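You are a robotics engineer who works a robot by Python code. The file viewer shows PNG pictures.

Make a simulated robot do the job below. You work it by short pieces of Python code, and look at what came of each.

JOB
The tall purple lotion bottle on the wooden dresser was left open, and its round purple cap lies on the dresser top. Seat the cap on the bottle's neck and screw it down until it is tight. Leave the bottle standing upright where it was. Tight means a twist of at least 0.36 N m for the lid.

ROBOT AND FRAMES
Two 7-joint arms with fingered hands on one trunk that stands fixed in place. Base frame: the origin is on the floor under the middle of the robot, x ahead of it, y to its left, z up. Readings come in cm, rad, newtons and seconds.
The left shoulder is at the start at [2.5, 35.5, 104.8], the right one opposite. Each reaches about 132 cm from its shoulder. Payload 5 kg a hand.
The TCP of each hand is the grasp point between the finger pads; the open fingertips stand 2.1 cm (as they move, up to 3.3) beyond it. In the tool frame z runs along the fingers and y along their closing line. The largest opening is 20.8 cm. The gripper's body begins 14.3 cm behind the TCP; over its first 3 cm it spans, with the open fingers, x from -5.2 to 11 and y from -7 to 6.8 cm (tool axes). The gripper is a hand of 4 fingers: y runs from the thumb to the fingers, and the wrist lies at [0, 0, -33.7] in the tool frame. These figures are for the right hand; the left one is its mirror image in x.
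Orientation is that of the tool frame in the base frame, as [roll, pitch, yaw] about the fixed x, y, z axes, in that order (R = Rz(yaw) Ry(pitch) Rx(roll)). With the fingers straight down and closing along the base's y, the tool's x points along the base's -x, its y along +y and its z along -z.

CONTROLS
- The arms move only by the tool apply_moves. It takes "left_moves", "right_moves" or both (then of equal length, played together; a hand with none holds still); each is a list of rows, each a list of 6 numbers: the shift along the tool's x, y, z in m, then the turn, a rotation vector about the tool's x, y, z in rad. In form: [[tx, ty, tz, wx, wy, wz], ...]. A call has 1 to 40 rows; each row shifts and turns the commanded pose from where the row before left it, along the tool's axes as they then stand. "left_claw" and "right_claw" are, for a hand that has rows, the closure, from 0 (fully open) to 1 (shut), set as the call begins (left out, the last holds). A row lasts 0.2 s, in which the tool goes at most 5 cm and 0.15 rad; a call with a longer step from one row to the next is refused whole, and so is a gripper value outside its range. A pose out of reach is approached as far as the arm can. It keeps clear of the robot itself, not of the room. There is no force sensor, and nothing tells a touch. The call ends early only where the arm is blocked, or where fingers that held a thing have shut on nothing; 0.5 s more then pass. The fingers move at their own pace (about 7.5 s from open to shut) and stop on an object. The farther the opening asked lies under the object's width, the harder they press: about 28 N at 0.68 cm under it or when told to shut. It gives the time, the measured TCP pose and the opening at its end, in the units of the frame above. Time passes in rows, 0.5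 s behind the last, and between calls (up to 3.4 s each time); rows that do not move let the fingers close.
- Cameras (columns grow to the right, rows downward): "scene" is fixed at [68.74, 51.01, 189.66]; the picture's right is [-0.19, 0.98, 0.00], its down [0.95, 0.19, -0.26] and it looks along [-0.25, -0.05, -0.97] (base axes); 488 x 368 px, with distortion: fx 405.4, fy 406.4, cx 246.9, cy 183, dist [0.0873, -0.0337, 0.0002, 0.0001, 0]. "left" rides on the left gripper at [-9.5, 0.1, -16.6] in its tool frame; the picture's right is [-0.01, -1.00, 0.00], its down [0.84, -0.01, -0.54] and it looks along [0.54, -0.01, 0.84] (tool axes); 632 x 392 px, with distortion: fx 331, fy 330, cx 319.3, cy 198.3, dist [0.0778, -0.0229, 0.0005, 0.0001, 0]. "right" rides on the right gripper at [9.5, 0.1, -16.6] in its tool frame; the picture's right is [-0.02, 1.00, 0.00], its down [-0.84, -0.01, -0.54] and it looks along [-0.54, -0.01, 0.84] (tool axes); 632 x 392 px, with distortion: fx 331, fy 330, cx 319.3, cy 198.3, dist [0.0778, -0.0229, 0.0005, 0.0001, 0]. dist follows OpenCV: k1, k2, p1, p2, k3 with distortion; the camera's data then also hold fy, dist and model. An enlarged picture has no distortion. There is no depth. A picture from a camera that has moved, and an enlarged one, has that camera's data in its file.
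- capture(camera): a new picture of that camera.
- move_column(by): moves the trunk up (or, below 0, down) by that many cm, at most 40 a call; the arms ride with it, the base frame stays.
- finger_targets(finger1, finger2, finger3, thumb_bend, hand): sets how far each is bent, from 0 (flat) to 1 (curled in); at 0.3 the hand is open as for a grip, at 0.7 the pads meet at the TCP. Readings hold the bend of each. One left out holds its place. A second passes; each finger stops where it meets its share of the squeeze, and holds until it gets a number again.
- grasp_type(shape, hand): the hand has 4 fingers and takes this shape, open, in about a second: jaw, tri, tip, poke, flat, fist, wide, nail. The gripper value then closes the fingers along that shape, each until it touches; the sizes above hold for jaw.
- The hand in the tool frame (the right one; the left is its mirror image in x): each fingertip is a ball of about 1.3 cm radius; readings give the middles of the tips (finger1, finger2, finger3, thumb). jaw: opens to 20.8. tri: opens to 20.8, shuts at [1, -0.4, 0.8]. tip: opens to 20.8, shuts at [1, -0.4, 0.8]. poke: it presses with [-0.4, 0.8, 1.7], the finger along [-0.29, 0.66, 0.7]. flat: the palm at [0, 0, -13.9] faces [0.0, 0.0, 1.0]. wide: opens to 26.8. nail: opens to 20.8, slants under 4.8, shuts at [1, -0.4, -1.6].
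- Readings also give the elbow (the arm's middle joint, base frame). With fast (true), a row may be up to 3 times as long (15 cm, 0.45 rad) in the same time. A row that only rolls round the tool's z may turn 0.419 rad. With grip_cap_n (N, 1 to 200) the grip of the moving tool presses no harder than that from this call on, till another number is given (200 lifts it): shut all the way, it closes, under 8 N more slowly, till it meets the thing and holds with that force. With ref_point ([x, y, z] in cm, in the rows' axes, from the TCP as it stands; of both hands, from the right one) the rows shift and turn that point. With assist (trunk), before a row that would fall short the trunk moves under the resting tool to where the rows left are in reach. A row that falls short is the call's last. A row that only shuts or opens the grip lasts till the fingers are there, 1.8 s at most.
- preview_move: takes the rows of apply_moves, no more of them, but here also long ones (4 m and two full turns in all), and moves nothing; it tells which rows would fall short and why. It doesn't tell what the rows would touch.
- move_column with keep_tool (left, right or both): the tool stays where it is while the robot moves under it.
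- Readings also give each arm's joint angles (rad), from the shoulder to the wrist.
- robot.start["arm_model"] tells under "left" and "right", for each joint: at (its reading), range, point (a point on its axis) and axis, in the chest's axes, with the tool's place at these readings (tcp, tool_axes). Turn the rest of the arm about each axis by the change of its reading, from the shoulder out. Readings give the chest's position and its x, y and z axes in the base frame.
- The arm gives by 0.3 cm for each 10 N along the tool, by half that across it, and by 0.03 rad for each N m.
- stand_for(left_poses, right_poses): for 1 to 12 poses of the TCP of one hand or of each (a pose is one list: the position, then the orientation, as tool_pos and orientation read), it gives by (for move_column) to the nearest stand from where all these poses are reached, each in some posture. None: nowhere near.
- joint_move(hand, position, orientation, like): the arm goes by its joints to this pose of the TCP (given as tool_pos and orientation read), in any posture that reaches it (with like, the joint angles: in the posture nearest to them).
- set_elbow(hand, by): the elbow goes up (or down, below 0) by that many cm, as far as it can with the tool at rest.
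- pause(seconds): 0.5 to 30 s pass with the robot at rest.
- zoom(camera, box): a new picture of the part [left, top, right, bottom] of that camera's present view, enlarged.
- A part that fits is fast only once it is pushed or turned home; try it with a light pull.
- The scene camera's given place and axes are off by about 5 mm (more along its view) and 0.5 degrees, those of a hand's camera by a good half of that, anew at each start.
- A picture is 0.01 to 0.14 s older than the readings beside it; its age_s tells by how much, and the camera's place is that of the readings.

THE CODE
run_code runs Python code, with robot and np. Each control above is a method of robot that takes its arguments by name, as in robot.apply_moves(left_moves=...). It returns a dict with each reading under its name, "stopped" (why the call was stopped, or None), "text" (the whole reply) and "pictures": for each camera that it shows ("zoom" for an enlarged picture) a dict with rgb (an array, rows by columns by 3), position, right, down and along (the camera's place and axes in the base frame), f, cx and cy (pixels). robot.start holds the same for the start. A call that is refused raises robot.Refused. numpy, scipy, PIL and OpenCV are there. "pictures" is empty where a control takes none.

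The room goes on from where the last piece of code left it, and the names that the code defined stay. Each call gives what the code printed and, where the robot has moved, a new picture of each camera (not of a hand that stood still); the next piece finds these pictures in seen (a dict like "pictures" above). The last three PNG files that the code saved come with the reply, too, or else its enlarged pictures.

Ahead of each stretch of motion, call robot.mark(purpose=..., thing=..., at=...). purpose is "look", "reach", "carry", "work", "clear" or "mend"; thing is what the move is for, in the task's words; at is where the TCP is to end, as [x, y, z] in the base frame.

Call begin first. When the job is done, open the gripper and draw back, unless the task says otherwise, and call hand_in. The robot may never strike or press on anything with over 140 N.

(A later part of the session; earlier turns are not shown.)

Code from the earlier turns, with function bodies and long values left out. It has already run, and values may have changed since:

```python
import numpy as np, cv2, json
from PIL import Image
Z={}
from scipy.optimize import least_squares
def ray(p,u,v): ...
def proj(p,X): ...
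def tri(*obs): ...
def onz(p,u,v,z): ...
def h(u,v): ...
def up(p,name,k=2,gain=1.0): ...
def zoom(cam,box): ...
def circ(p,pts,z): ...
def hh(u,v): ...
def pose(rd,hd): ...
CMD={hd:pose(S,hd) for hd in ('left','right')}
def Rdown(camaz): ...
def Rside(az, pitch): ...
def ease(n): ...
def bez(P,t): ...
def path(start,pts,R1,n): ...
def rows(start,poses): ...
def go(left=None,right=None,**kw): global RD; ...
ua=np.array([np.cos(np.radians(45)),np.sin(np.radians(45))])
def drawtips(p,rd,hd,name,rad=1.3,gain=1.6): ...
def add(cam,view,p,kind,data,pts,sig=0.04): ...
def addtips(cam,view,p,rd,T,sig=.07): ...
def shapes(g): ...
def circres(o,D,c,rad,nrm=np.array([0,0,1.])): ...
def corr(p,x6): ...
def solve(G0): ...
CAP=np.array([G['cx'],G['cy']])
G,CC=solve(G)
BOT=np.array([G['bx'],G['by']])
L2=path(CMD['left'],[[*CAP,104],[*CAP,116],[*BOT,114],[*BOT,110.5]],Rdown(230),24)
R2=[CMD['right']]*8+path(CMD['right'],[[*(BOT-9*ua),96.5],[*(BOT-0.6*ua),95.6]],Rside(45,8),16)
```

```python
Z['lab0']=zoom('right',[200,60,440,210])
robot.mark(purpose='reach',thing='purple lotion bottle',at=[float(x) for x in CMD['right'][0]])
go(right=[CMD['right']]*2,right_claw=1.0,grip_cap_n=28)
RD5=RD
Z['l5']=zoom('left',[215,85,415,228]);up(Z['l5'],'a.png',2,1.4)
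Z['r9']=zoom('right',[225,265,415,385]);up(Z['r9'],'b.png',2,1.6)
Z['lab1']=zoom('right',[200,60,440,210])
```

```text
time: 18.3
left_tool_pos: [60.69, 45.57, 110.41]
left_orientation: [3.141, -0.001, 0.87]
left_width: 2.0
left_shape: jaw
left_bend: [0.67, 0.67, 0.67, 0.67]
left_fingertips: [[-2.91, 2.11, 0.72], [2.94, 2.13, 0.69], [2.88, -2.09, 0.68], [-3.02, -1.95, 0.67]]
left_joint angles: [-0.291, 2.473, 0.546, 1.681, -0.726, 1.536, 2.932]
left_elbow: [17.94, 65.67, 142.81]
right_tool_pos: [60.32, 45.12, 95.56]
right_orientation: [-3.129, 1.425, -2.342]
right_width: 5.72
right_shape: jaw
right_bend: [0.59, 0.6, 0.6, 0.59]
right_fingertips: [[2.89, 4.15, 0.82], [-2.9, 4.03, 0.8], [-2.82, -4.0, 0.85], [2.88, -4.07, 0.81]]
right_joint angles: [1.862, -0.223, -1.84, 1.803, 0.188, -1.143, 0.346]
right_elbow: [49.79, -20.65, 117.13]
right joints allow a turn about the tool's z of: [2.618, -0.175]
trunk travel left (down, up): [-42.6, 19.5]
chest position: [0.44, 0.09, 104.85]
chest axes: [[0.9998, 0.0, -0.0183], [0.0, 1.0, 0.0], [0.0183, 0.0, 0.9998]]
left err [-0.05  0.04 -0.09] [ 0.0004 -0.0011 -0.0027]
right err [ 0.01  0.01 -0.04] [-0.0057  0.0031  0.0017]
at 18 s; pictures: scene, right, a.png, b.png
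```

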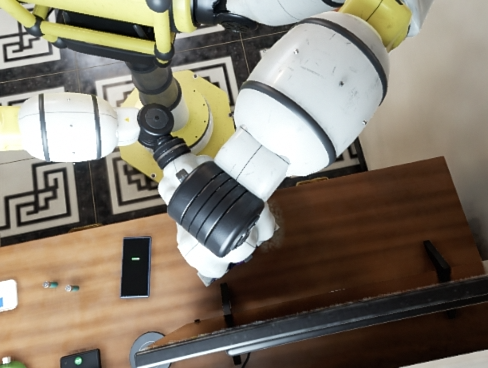

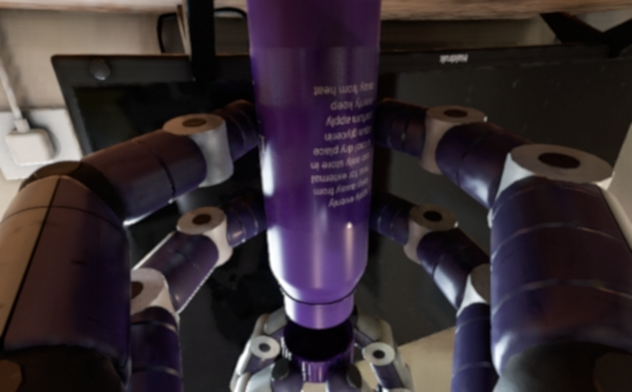

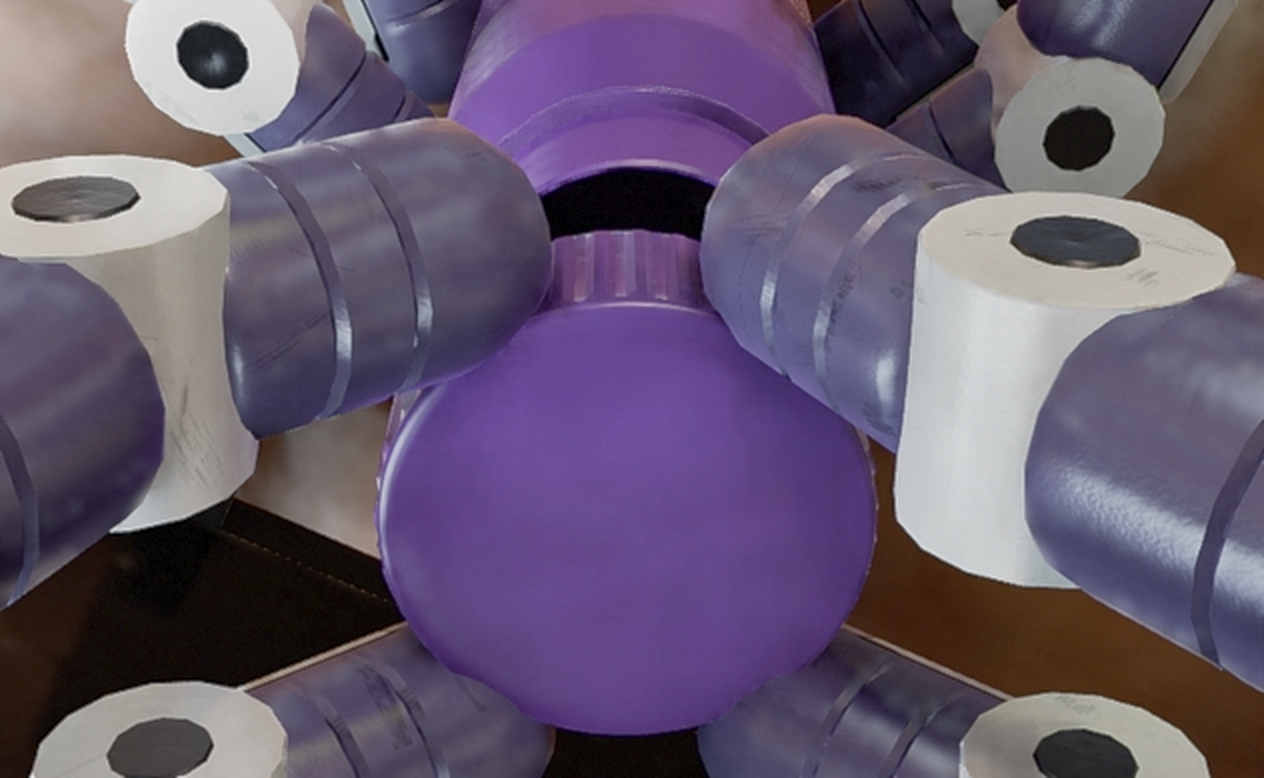

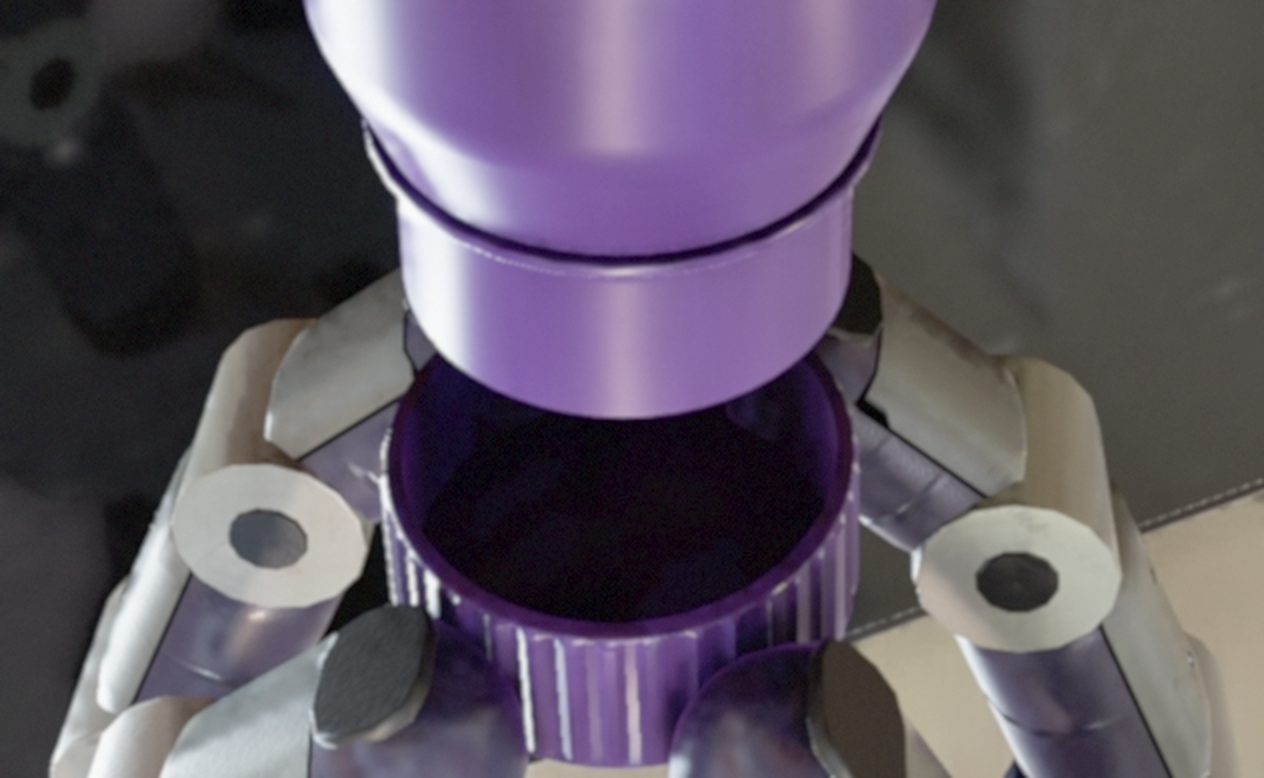

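```python
add('right','r4',Z['r8'],'cyl','body',[(353,40),(887,40),(368,230),(877,230)],.03)
add('right','r4',Z['r8'],'circ','mouth',[(465,522),(520,566),(625,588),(730,566),(785,520)],.03)
add('left','l4',Z['l4'],'circ','mouth',[(580,238),(635,226),(685,235)],.03)
G,CC=solve(G)
def rays(cam,p,pts,view=None):
    o,R=corr(p,CC[cam]+(CC[view] if view else 0));return o,R.apply(np.array([ray(p,*h(*q))[1] for q in pts]))
def nv(a,b):
    v=np.array([a,b,1.]);return v/np.linalg.norm(v)
mr_=rays('right',Z['r9'],[(420,335),(470,380),(540,408),(625,419),(720,405),(780,378),(832,328)],'r4')
ml_=rays('left',Z['l5'],[(560,177),(637,159),(705,172)],'l4')
F=least_squares(lambda x:np.concatenate([circres(*mr_,x,G['mr']),circres(*ml_,x,G['mr'])]),[60.7,45.5,105.3]);print('mouth',F.x.round(2),F.fun.round(2));MO=F.x
ct=rays('left',Z['l5'],[(381,515),(420,405),(560,309),(632,302),(700,311),(860,445),(876,515),(840,635),(740,712),(627,736),(520,714),(420,640)],'l4')
cbl=rays('left',Z['l5'],[(560,237),(630,229),(695,239)],'l4')
cbr=rays('right',Z['r9'],[(405,395),(383,470),(420,562),(520,628),(625,641),(730,621),(820,555),(858,465),(838,390)],'r4')
ctr=rays('right',Z['r9'],[(550,759),(620,765),(660,763)],'r4')
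def fcap(x):
    nn=nv(*x[3:5]);b=x[:3];t=b+nn*G['ch']
    return np.concatenate([circres(*ct,t,G['cr'],nn),circres(*cbl,b,G['crb'],nn),circres(*cbr,b,G['crb'],nn),circres(*ctr,t,G['cr'],nn)])
F=least_squares(fcap,[60.7,45.5,108.3,0,0]);print('cap',F.x.round(3),F.fun.round(2))
t,R=pose(RD5,'left');print('cap base in tool',R.inv().apply(F.x[:3]-t).round(2),R.inv().apply(nv(*F.x[3:5])).round(3))
```

```text
{'cx': (51.77, 0.04), 'cy': (54.52, 0.04), 'zt': (84.97, 0.07), 'ch': (1.86, 0.04), 'cr': (2.66, 0.01), 'crb': (2.68, 0.02), 'bx': (60.7, 0.04), 'by': (45.49, 0.04), 'mz': (105.25, 0.07), 'mr': (2.4, 0.01), 'br': (3.2, 0.01), 'tr': (1.28, 0.02), 'tvc0': (79.47, 0.23), 'tvc1': (37.73, 0.16), 'tvc2': (89.38, 0.22)}
scene [-0.088  -0.2205 -0.9543 -0.0061 -0.0078  0.0011]
left [ 0.2913 -0.4095  0.1097 -0.0021 -0.0021  0.001 ]
right [ 0.0901  0.3253 -0.3814  0.0031  0.0019 -0.    ]
l0 [ 0.0037  0.0109  0.0039 -0.0008  0.0001  0.0004]
l1 [-0.011  -0.0172 -0.0171  0.0008 -0.0007 -0.0003]
l2 [-0.0205  0.0009 -0.0095 -0.0001 -0.0006 -0.0001]
l4 [ 0.0151  0.0563  0.0117 -0.0018  0.0005  0.0001]
r0 [-0.0051 -0.0164  0.0172  0.0002 -0.0004  0.0013]
r1 [-0.0063 -0.0065 -0.0074  0.0006  0.     -0.0013]
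r4 [-0.0358 -0.007   0.01    0.0003 -0.001  -0.0001]
cost 34.390890007787505 239 max 1.722617354310588
mouth [ 60.62  45.42 105.24] [-0.03 -0.01  0.02  0.02  0.01 -0.01 -0.03  0.01  0.01 -0.02]
cap [ 6.07760e+01  4.54350e+01  1.08128e+02 -8.00000e-03 -9.00000e-03] [-0.01 -0.03  0.   -0.01 -0.01 -0.03 -0.02 -0.   -0.02  0.01  0.02  0.04
  0.05  0.03  0.02  0.06  0.01 -0.   -0.01  0.02 -0.01 -0.   -0.02  0.01
  0.    0.03  0.01]
cap base in tool [-0.05  0.15  2.28] [-0.011  0.    -1.   ]
at 18 s; pictures: none, as the robot has not moved
```

```python
robot.mark(purpose='carry',thing='round purple cap',at=[60.6,45.5,106.3])
go(path(CMD['left'],[[60.59,45.52,109],[60.59,45.52,107.8]],Rdown(230),5))
def look():
    global ZL,ZR
    ZL=zoom('left',[215,85,415,228]);up(ZL,'a.png',2,1.4)
    ZR=zoom('right',[225,250,415,370]);up(ZR,'b.png',2,1.6)
    HIST.append((RD,ZL,ZR))
HIST=[]
look()
```

```text
time: 19.8
left_tool_pos: [60.42, 45.39, 107.83]
left_orientation: [3.141, -0.003, 0.87]
left_width: 2.0
left_shape: jaw
left_bend: [0.67, 0.67, 0.67, 0.67]
left_fingertips: [[-2.91, 2.11, 0.72], [2.93, 2.2, 0.82], [2.88, -2.09, 0.68], [-3.02, -1.95, 0.67]]
left_joint angles: [-0.298, 2.457, 0.536, 1.73, -0.749, 1.492, 2.953]
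left_elbow: [18.29, 66.41, 142.05]
right_tool_pos: [60.32, 45.11, 95.55]
right_orientation: [-3.133, 1.427, -2.345]
right_width: 5.72
right_shape: jaw
right_bend: [0.59, 0.6, 0.6, 0.59]
right_fingertips: [[2.89, 4.15, 0.82], [-2.9, 4.03, 0.8], [-2.82, -4.0, 0.85], [2.88, -4.07, 0.81]]
right_joint angles: [1.862, -0.223, -1.84, 1.805, 0.19, -1.143, 0.346]
right_elbow: [49.74, -20.8, 116.95]
left joints allow a turn about the tool's z of: [6.283, 0.0]
trunk travel left (down, up): [-42.6, 19.5]
chest position: [0.48, 0.03, 104.66]
chest axes: [[0.9998, -0.0001, -0.0182], [0.0001, 1.0, 0.0], [0.0182, 0.0, 0.9998]]
left err [-0.17 -0.13  0.03] [ 0.0019 -0.0024 -0.0027]
right err [ 0.01  0.   -0.05] [-0.0038  0.0021  0.0027]
at 20 s; pictures: scene, left, a.png, b.png
```

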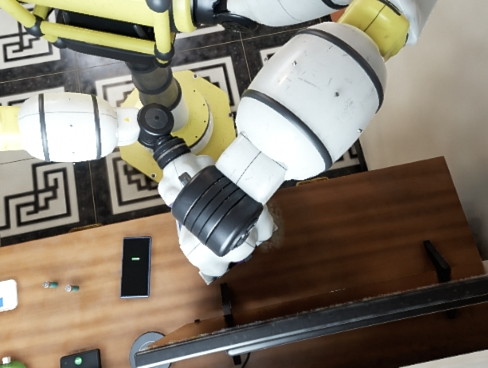

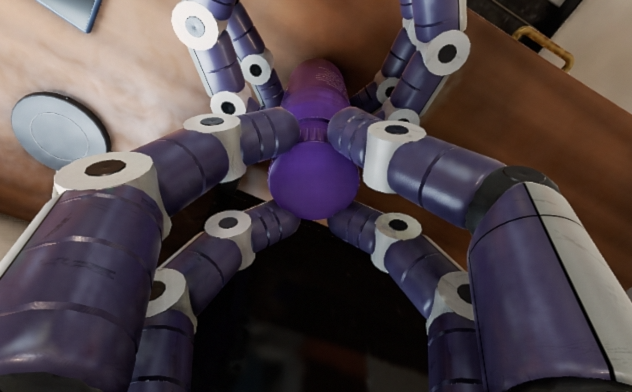

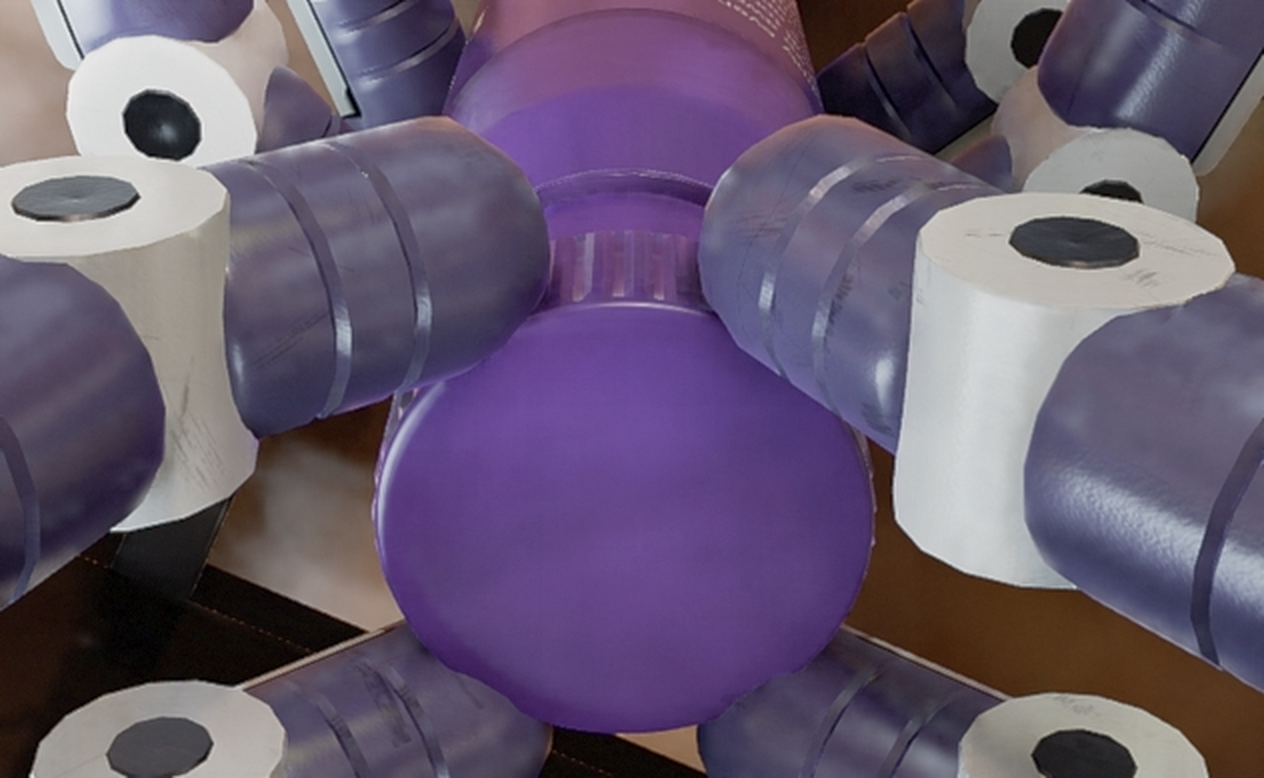

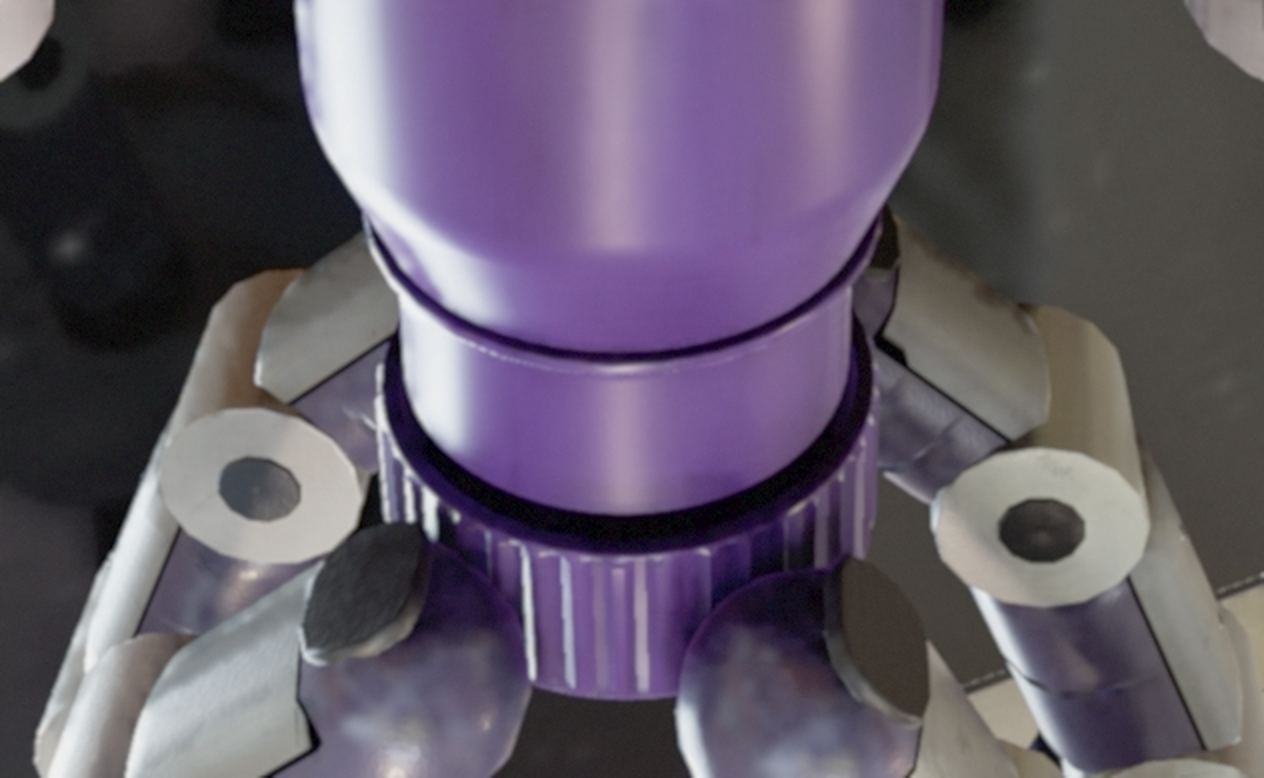

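```python
CB=F.x.copy()
def withpose(p,q):
    p=dict(p)
    for k in('position','right','down','along'):p[k]=q[k]
    return p
col_l=rays('left',Z['l5'],[(500,140),(560,102),(640,86),(710,99),(765,128)],'l4')
col_r=rays('right',Z['r9'],[(363,135),(480,248),(625,277),(770,243),(882,135)],'r4')
Fc=least_squares(lambda x:np.concatenate([circres(*col_l,np.array([MO[0],MO[1],x[0]]),x[1]),circres(*col_r,np.array([MO[0],MO[1],x[0]]),x[1])]),[103.2,2.7]);print('collar',Fc.x,Fc.fun.round(2))
o1,D1=rays('left',withpose(ZL,Z['l5']),[(540,187),(580,174),(630,169),(675,174),(710,185)],'l4')
o2,D2=rays('right',withpose(ZR,Z['r9']),[(376,385),(412,474),(520,541),(625,555),(735,536),(835,470),(875,375)],'r4')
Fd=least_squares(lambda d:np.concatenate([circres(o1+d,D1,np.array([MO[0],MO[1],Fc.x[0]]),Fc.x[1]),circres(o2,D2,CB[:3]+d,G['crb'],nv(*CB[3:5]))]),[0,0,-2.6])
print(Fd.x.round(2),Fd.fun.round(2),'cap - mouth',(CB[:3]+Fd.x-MO).round(2))
```

```text
collar [103.149382     2.68859473] [ 0.04  0.01 -0.01 -0.03 -0.03 -0.01  0.02 -0.01  0.02 -0.02]
[-0.21 -0.07 -2.73] [ 0.01  0.01  0.   -0.01 -0.02 -0.   -0.01 -0.01 -0.    0.    0.02 -0.01] cap - mouth [-0.05 -0.05  0.15]
at 20 s; pictures: none, as the robot has not moved
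```

```python
go(path(CMD['left'],[[60.63,45.56,107.4],[60.63,45.56,106.2]],Rdown(230),6))
look()
```

```text
time: 21.5
left_tool_pos: [60.66, 45.51, 106.02]
left_orientation: [-3.139, 0.001, 0.867]
left_width: 2.0
left_shape: jaw
left_bend: [0.67, 0.67, 0.67, 0.67]
left_fingertips: [[-2.91, 2.11, 0.72], [2.87, 2.16, 0.7], [2.88, -2.09, 0.68], [-3.02, -1.95, 0.67]]
left_joint angles: [-0.307, 2.452, 0.524, 1.747, -0.756, 1.468, 2.955]
left_elbow: [18.39, 66.32, 142.25]
right_tool_pos: [60.32, 45.11, 95.55]
right_orientation: [-3.126, 1.424, -2.34]
right_width: 5.72
right_shape: jaw
right_bend: [0.59, 0.6, 0.6, 0.59]
right_fingertips: [[2.89, 4.15, 0.82], [-2.9, 4.03, 0.8], [-2.82, -4.0, 0.85], [2.88, -4.07, 0.81]]
right_joint angles: [1.864, -0.223, -1.84, 1.803, 0.194, -1.141, 0.344]
right_elbow: [49.73, -20.87, 116.83]
left joints allow a turn about the tool's z of: [6.283, 0.0]
trunk travel left (down, up): [-42.6, 19.5]
chest position: [0.48, 0.02, 104.66]
chest axes: [[0.9998, 0.0, -0.0183], [0.0, 1.0, 0.0001], [0.0183, -0.0001, 0.9998]]
left err [ 0.03 -0.05 -0.18] [ 0.0009  0.0026 -0.0057]
right err [ 0.01  0.   -0.05] [-0.0067  0.0034  0.0008]
at 21 s; pictures: scene, left, a.png, b.png
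```

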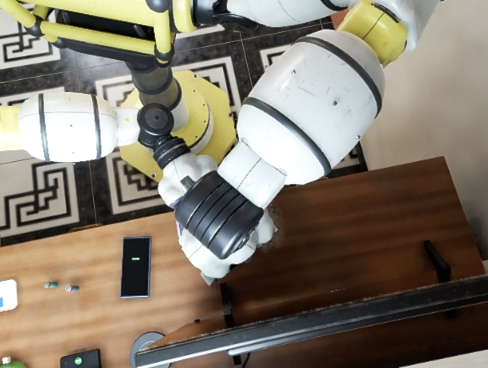

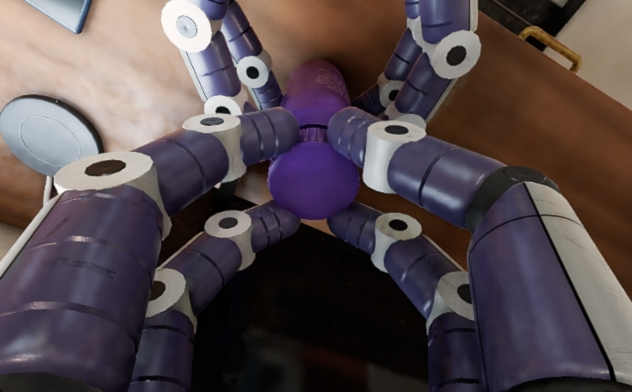

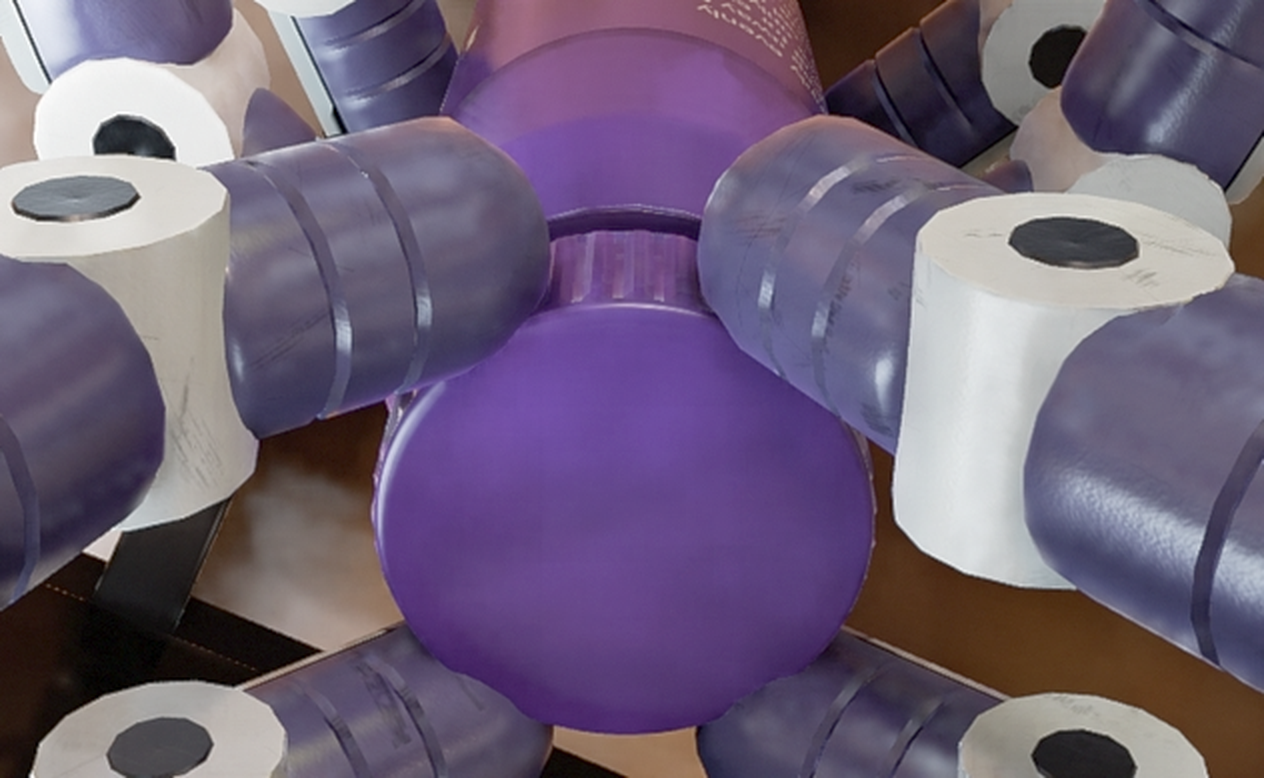

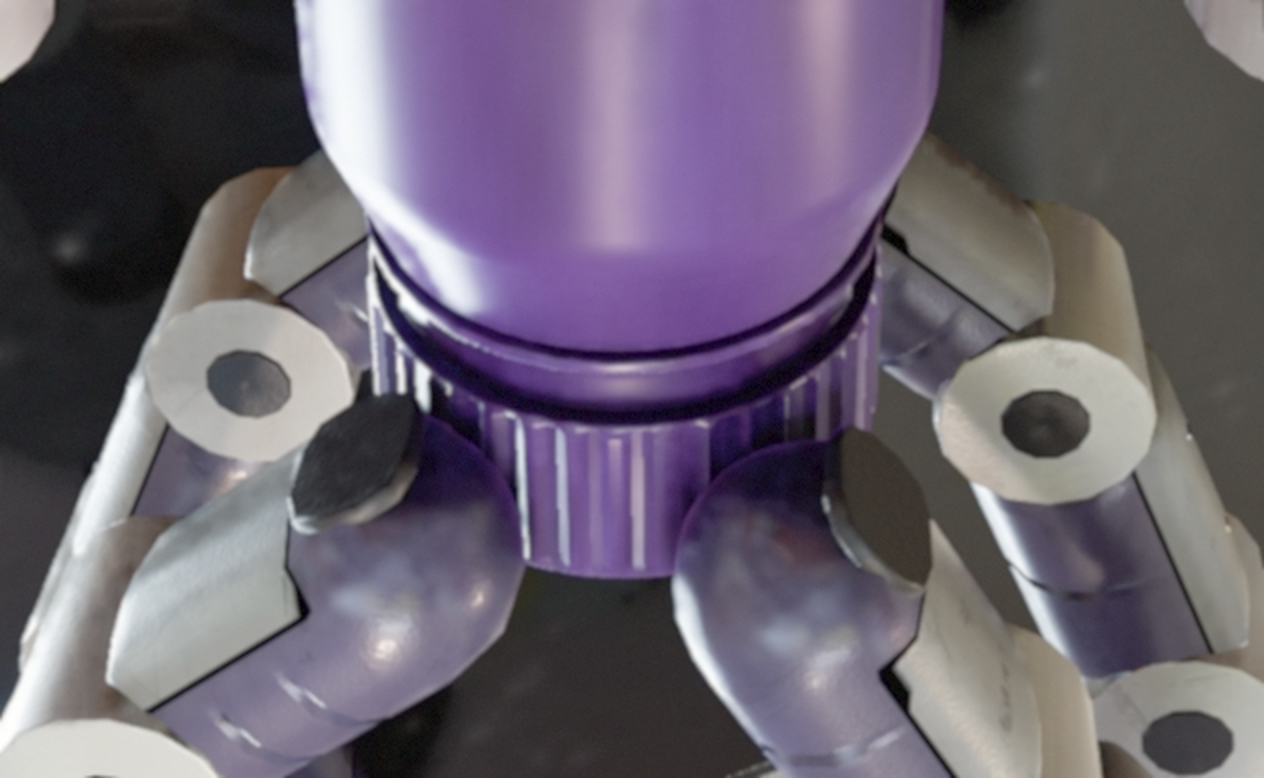

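```python
def capz(pts,p=None):
    o2,D2=rays('right',withpose(p or ZR,Z['r9']),pts,'r4')
    F=least_squares(lambda z:circres(o2,D2,np.array([MO[0],MO[1],z[0]]),G['crb']),[104]);return F.x.round(2),F.fun.round(2)
print(capz([(520,414),(625,427),(735,407)]))
go(path(CMD['left'],[[60.63,45.54,105.85]],Rdown(230),3))
look()
```

```text
(array([103.81]), array([-0.01, -0.01,  0.01]))
time: 22.6
left_tool_pos: [60.64, 45.48, 105.98]
left_orientation: [-3.14, 0.001, 0.87]
left_width: 2.05
left_shape: jaw
left_bend: [0.67, 0.67, 0.67, 0.67]
left_fingertips: [[-2.91, 2.11, 0.72], [2.87, 2.16, 0.7], [2.88, -2.09, 0.68], [-3.02, -1.95, 0.67]]
left_joint angles: [-0.307, 2.452, 0.522, 1.749, -0.756, 1.466, 2.957]
left_elbow: [18.39, 66.32, 142.25]
right_tool_pos: [60.31, 45.09, 95.54]
right_orientation: [-3.129, 1.424, -2.343]
right_width: 5.72
right_shape: jaw
right_bend: [0.59, 0.6, 0.6, 0.59]
right_fingertips: [[2.89, 4.15, 0.82], [-2.9, 4.03, 0.8], [-2.82, -4.0, 0.85], [2.88, -4.07, 0.81]]
right_joint angles: [1.862, -0.223, -1.84, 1.805, 0.192, -1.143, 0.344]
right_elbow: [49.73, -20.87, 116.83]
left joints allow a turn about the tool's z of: [6.283, 0.0]
trunk travel left (down, up): [-42.6, 19.5]
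chest position: [0.47, 0.02, 104.66]
chest axes: [[0.9998, 0.0, -0.0181], [0.0, 1.0, 0.0001], [0.0181, -0.0001, 0.9998]]
left err [ 0.01 -0.06  0.13] [ 0.0003  0.0019 -0.0027]
right err [-0.   -0.02 -0.06] [-0.0064  0.0038  0.0007]
at 23 s; pictures: scene, a.png, b.png
```

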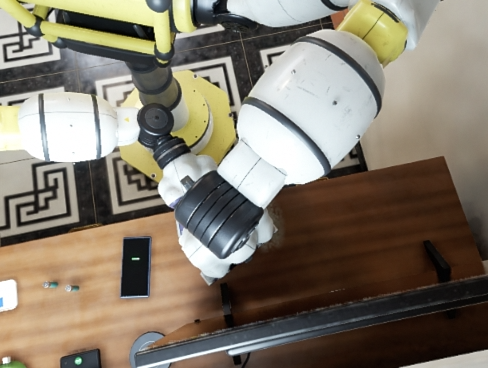

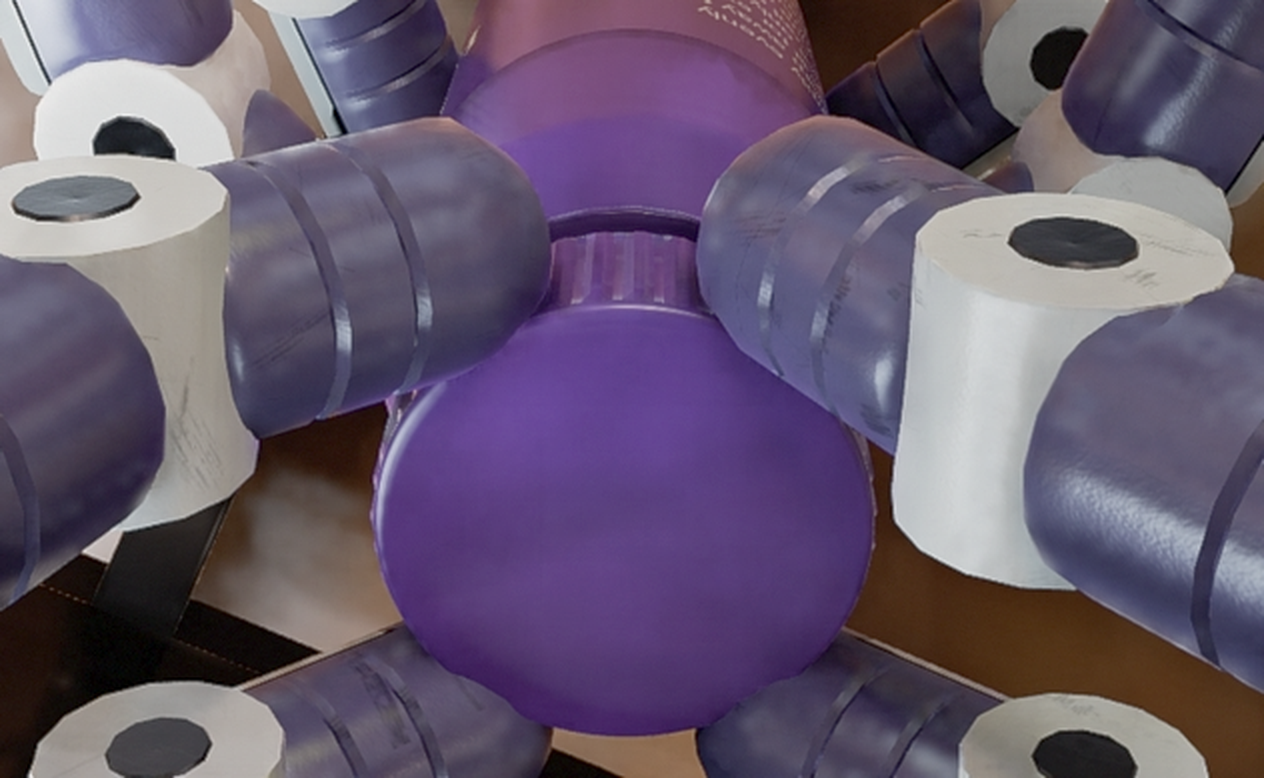

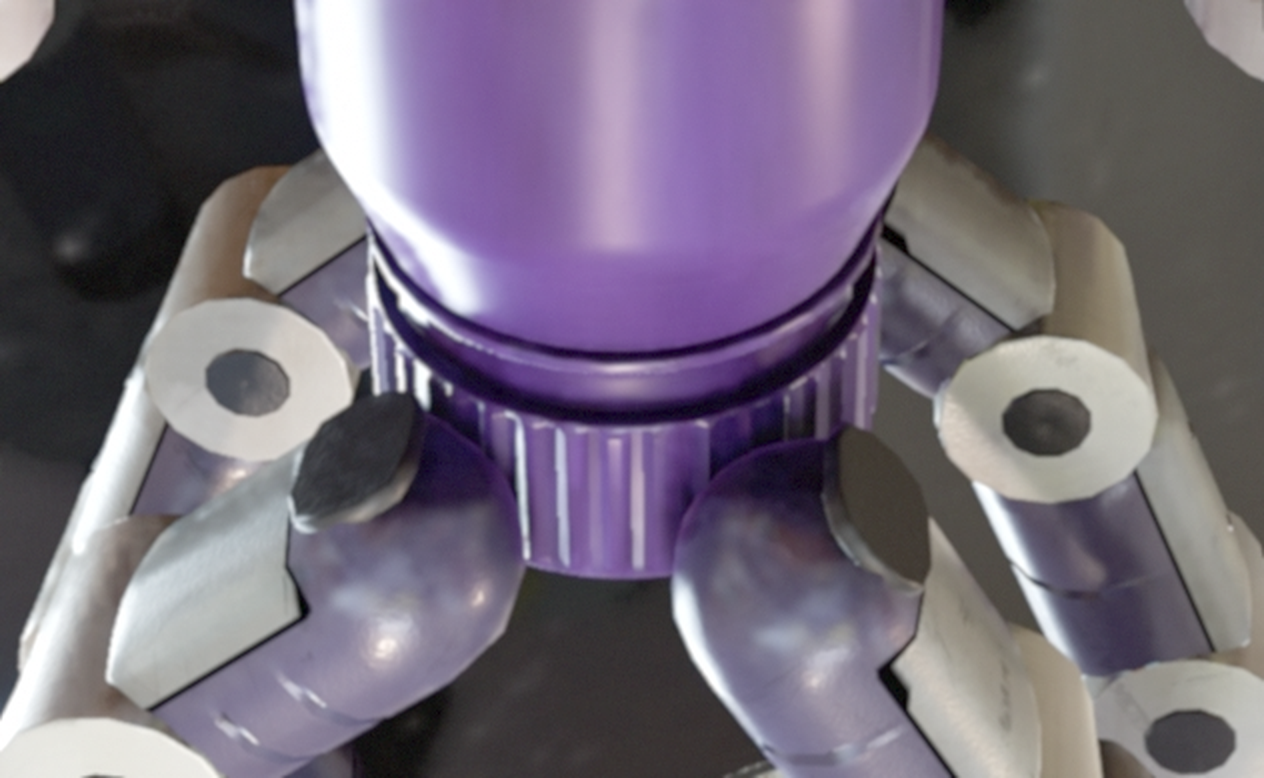

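```python
OFF=np.array([-0.03,0.06,0]);AX=CMD['left'][0]+CMD['left'][1].apply(OFF);AZ=230.;print(AX)
def turn(deg,dz,n,**kw):
    global AZ
    w=np.ones(n);
    if n>4:w[0]=w[-1]=.5
    t=np.cumsum(w)/w.sum();z0=CMD['left'][0][2];P=[]
    for u in t:
        R=Rdown(AZ-deg*u);P.append((np.array([AX[0],AX[1],z0+dz*u])-R.apply(OFF),R))
    AZ-=deg
    return go(P,**kw)
robot.mark(purpose='work',thing='round purple cap',at=[60.6,45.5,105.7])
turn(200,-0.12,15)
look()
```

```text
[ 60.65667904  45.47845141 105.85      ]
time: 26.1
left_tool_pos: [60.59, 45.43, 105.78]
left_orientation: [-3.137, 0.007, -2.616]
left_width: 2.05
left_shape: jaw
left_bend: [0.67, 0.67, 0.67, 0.67]
left_fingertips: [[-2.91, 2.11, 0.72], [2.89, 2.09, 0.73], [2.88, -2.09, 0.68], [-3.02, -1.95, 0.67]]
left_joint angles: [-0.674, 2.206, 1.115, 1.758, -1.042, 1.751, -0.291]
left_elbow: [24.87, 74.34, 128.98]
right_tool_pos: [60.26, 45.06, 95.56]
right_orientation: [-3.127, 1.424, -2.345]
right_width: 5.72
right_shape: jaw
right_bend: [0.59, 0.6, 0.6, 0.59]
right_fingertips: [[2.89, 4.15, 0.82], [-2.9, 4.03, 0.8], [-2.82, -4.0, 0.85], [3.0, -3.98, 0.83]]
right_joint angles: [1.862, -0.223, -1.84, 1.805, 0.192, -1.147, 0.344]
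right_elbow: [50.01, -20.71, 116.76]
left joints allow a turn about the tool's z of: [2.793, -3.491]
trunk travel left (down, up): [-42.6, 19.5]
chest position: [0.46, 0.02, 104.67]
chest axes: [[0.9998, 0.0001, -0.018], [-0.0001, 1.0, 0.0001], [0.018, -0.0001, 0.9998]]
left err [-0.07  0.02  0.05] [-0.0005 -0.0084  0.002 ]
right err [-0.05 -0.05 -0.04] [-0.0066  0.0036 -0.0032]
at 26 s; pictures: scene, left, a.png, b.png
```

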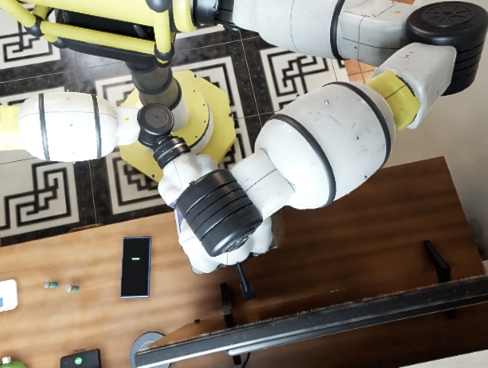

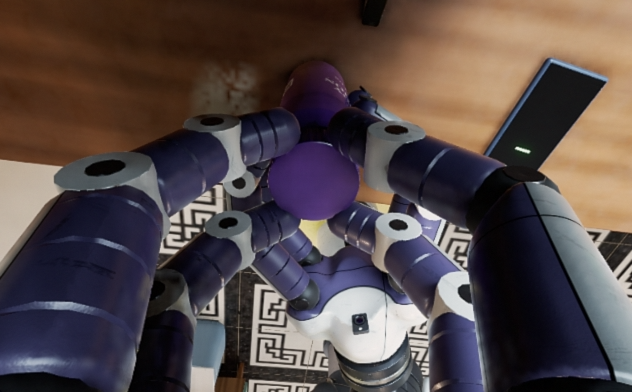

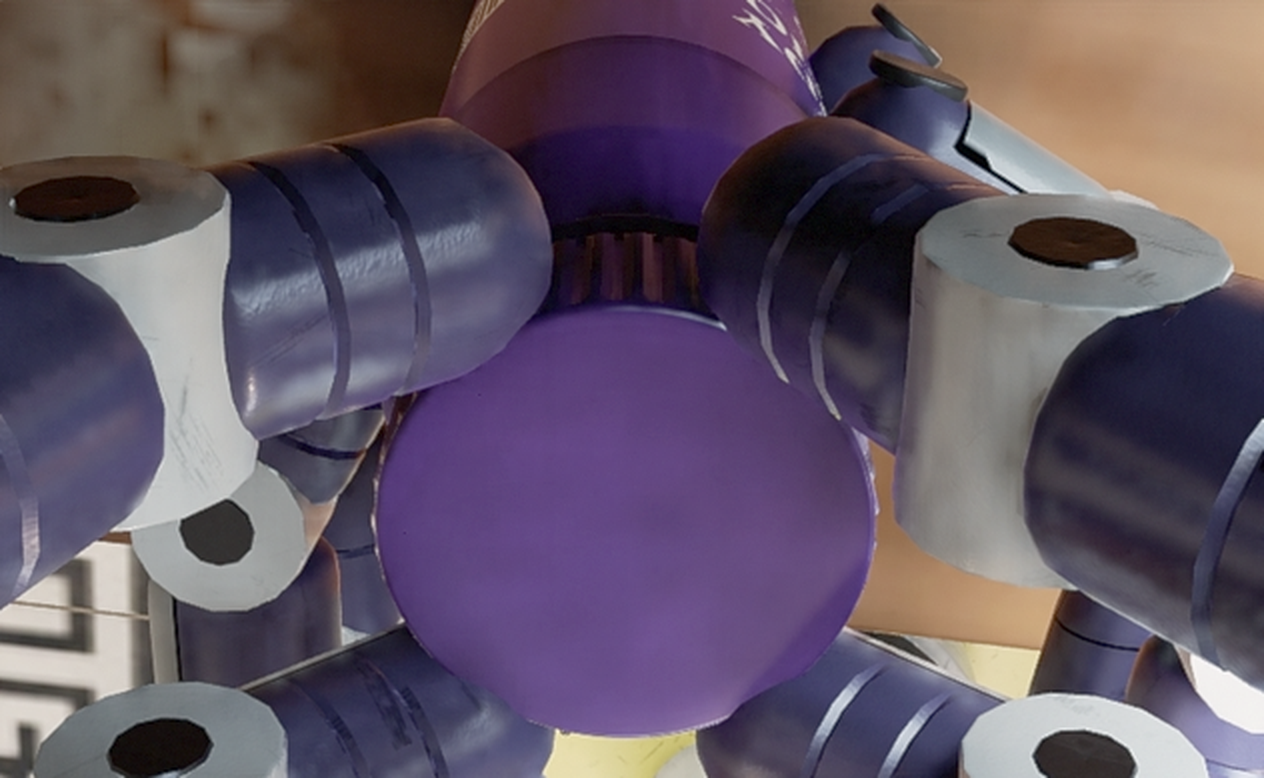

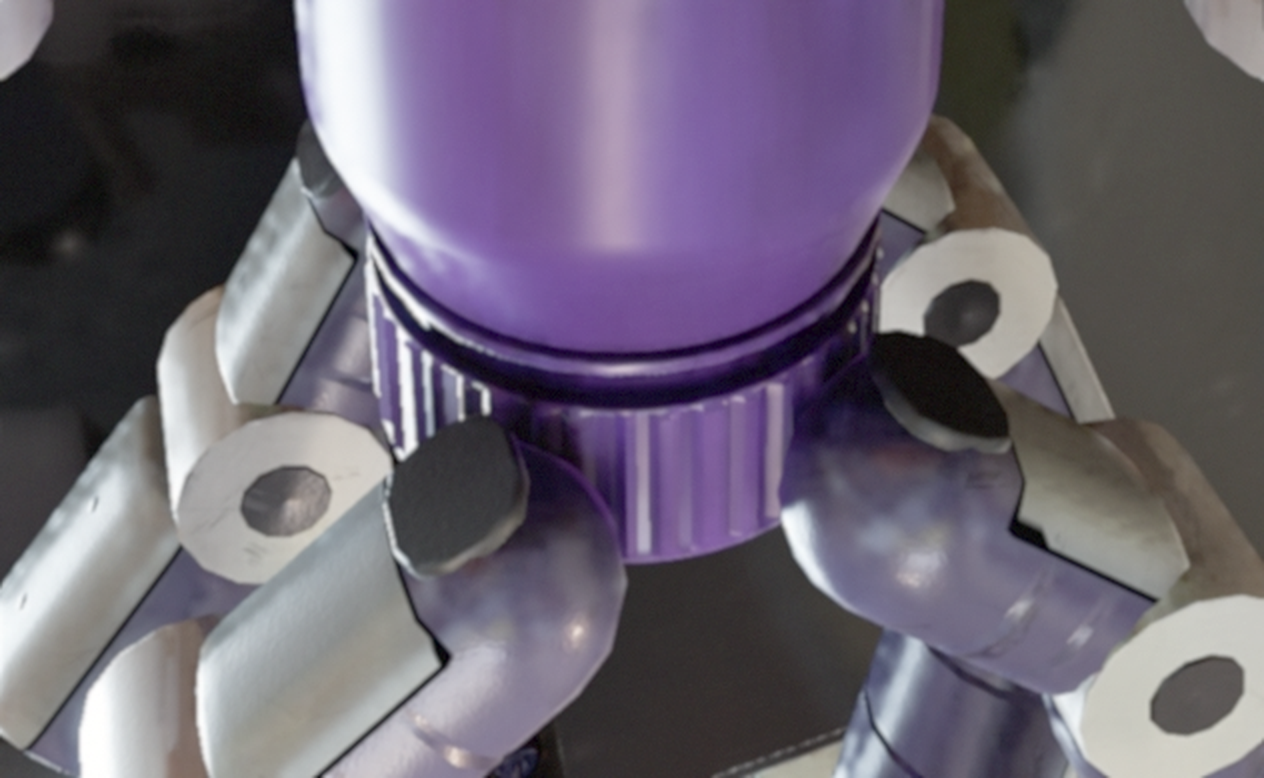

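```python
print(capz([(520,396),(625,410),(735,392)]))
RIB=[];LAB=[Z['lab1']]
def ribs():
    RIB.append(zoom('left',[262,108,368,174]));LAB.append(zoom('right',[200,60,440,210]))
    ims=[]
    for p in RIB[-4:]:
        c=p['rgb'][90:220,200:430].astype(float);c=255*(c/np.percentile(c,99.5)).clip(0,1)**.6
        ims.append(cv2.resize(c.astype(np.uint8),None,fx=2.5,fy=2,interpolation=cv2.INTER_CUBIC))
    Image.fromarray(np.vstack(ims)).save('c.png')
    g=lambda p:cv2.cvtColor(p['rgb'],cv2.COLOR_RGB2GRAY).astype(np.float32)[50:300,290:430]
    print('label shift px',cv2.phaseCorrelate(g(LAB[0]),g(LAB[-1]),cv2.createHanningWindow((140,250),cv2.CV_32F)))
ribs()
turn(70,-0.06,6)
look();ribs()
```

```text
(array([103.6]), array([ 0.01, -0.  , -0.  ]))
label shift px ((0.5618267237954342, 0.0321603133875783), 0.898972307840983)
time: 27.8
left_tool_pos: [60.43, 45.37, 105.73]
left_orientation: [3.14, 0.004, 2.459]
left_width: 2.07
left_shape: jaw
left_bend: [0.67, 0.67, 0.67, 0.67]
left_fingertips: [[-2.91, 2.11, 0.72], [2.89, 2.09, 0.73], [2.88, -2.09, 0.68], [-3.13, -1.73, 0.69]]
left_joint angles: [-0.698, 2.201, 1.147, 1.758, -1.051, 1.766, -1.491]
left_elbow: [24.88, 74.82, 128.43]
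right_tool_pos: [60.3, 45.01, 95.56]
right_orientation: [-3.127, 1.423, -2.356]
right_width: 5.71
right_shape: jaw
right_bend: [0.59, 0.59, 0.6, 0.59]
right_fingertips: [[2.89, 4.15, 0.82], [-2.85, 4.08, 0.82], [-2.83, -3.96, 0.66], [2.94, -3.87, 0.71]]
right_joint angles: [1.864, -0.232, -1.836, 1.801, 0.202, -1.164, 0.342]
right_elbow: [49.77, -20.18, 117.02]
left joints allow a turn about the tool's z of: [1.571, -4.712]
trunk travel left (down, up): [-42.6, 19.5]
chest position: [0.46, -0.01, 104.63]
chest axes: [[0.9998, 0.0, -0.0182], [0.0, 1.0, 0.0004], [0.0182, -0.0004, 0.9998]]
left err [-0.17 -0.08  0.06] [-0.0013 -0.0041  0.0155]
right err [-0.01 -0.1  -0.04] [-0.0073  0.0043 -0.0142]
label shift px ((8.172897939002809, -0.7516999951467795), 0.8696765109168159)
at 28 s; pictures: scene, left, a.png, b.png, c.png
```

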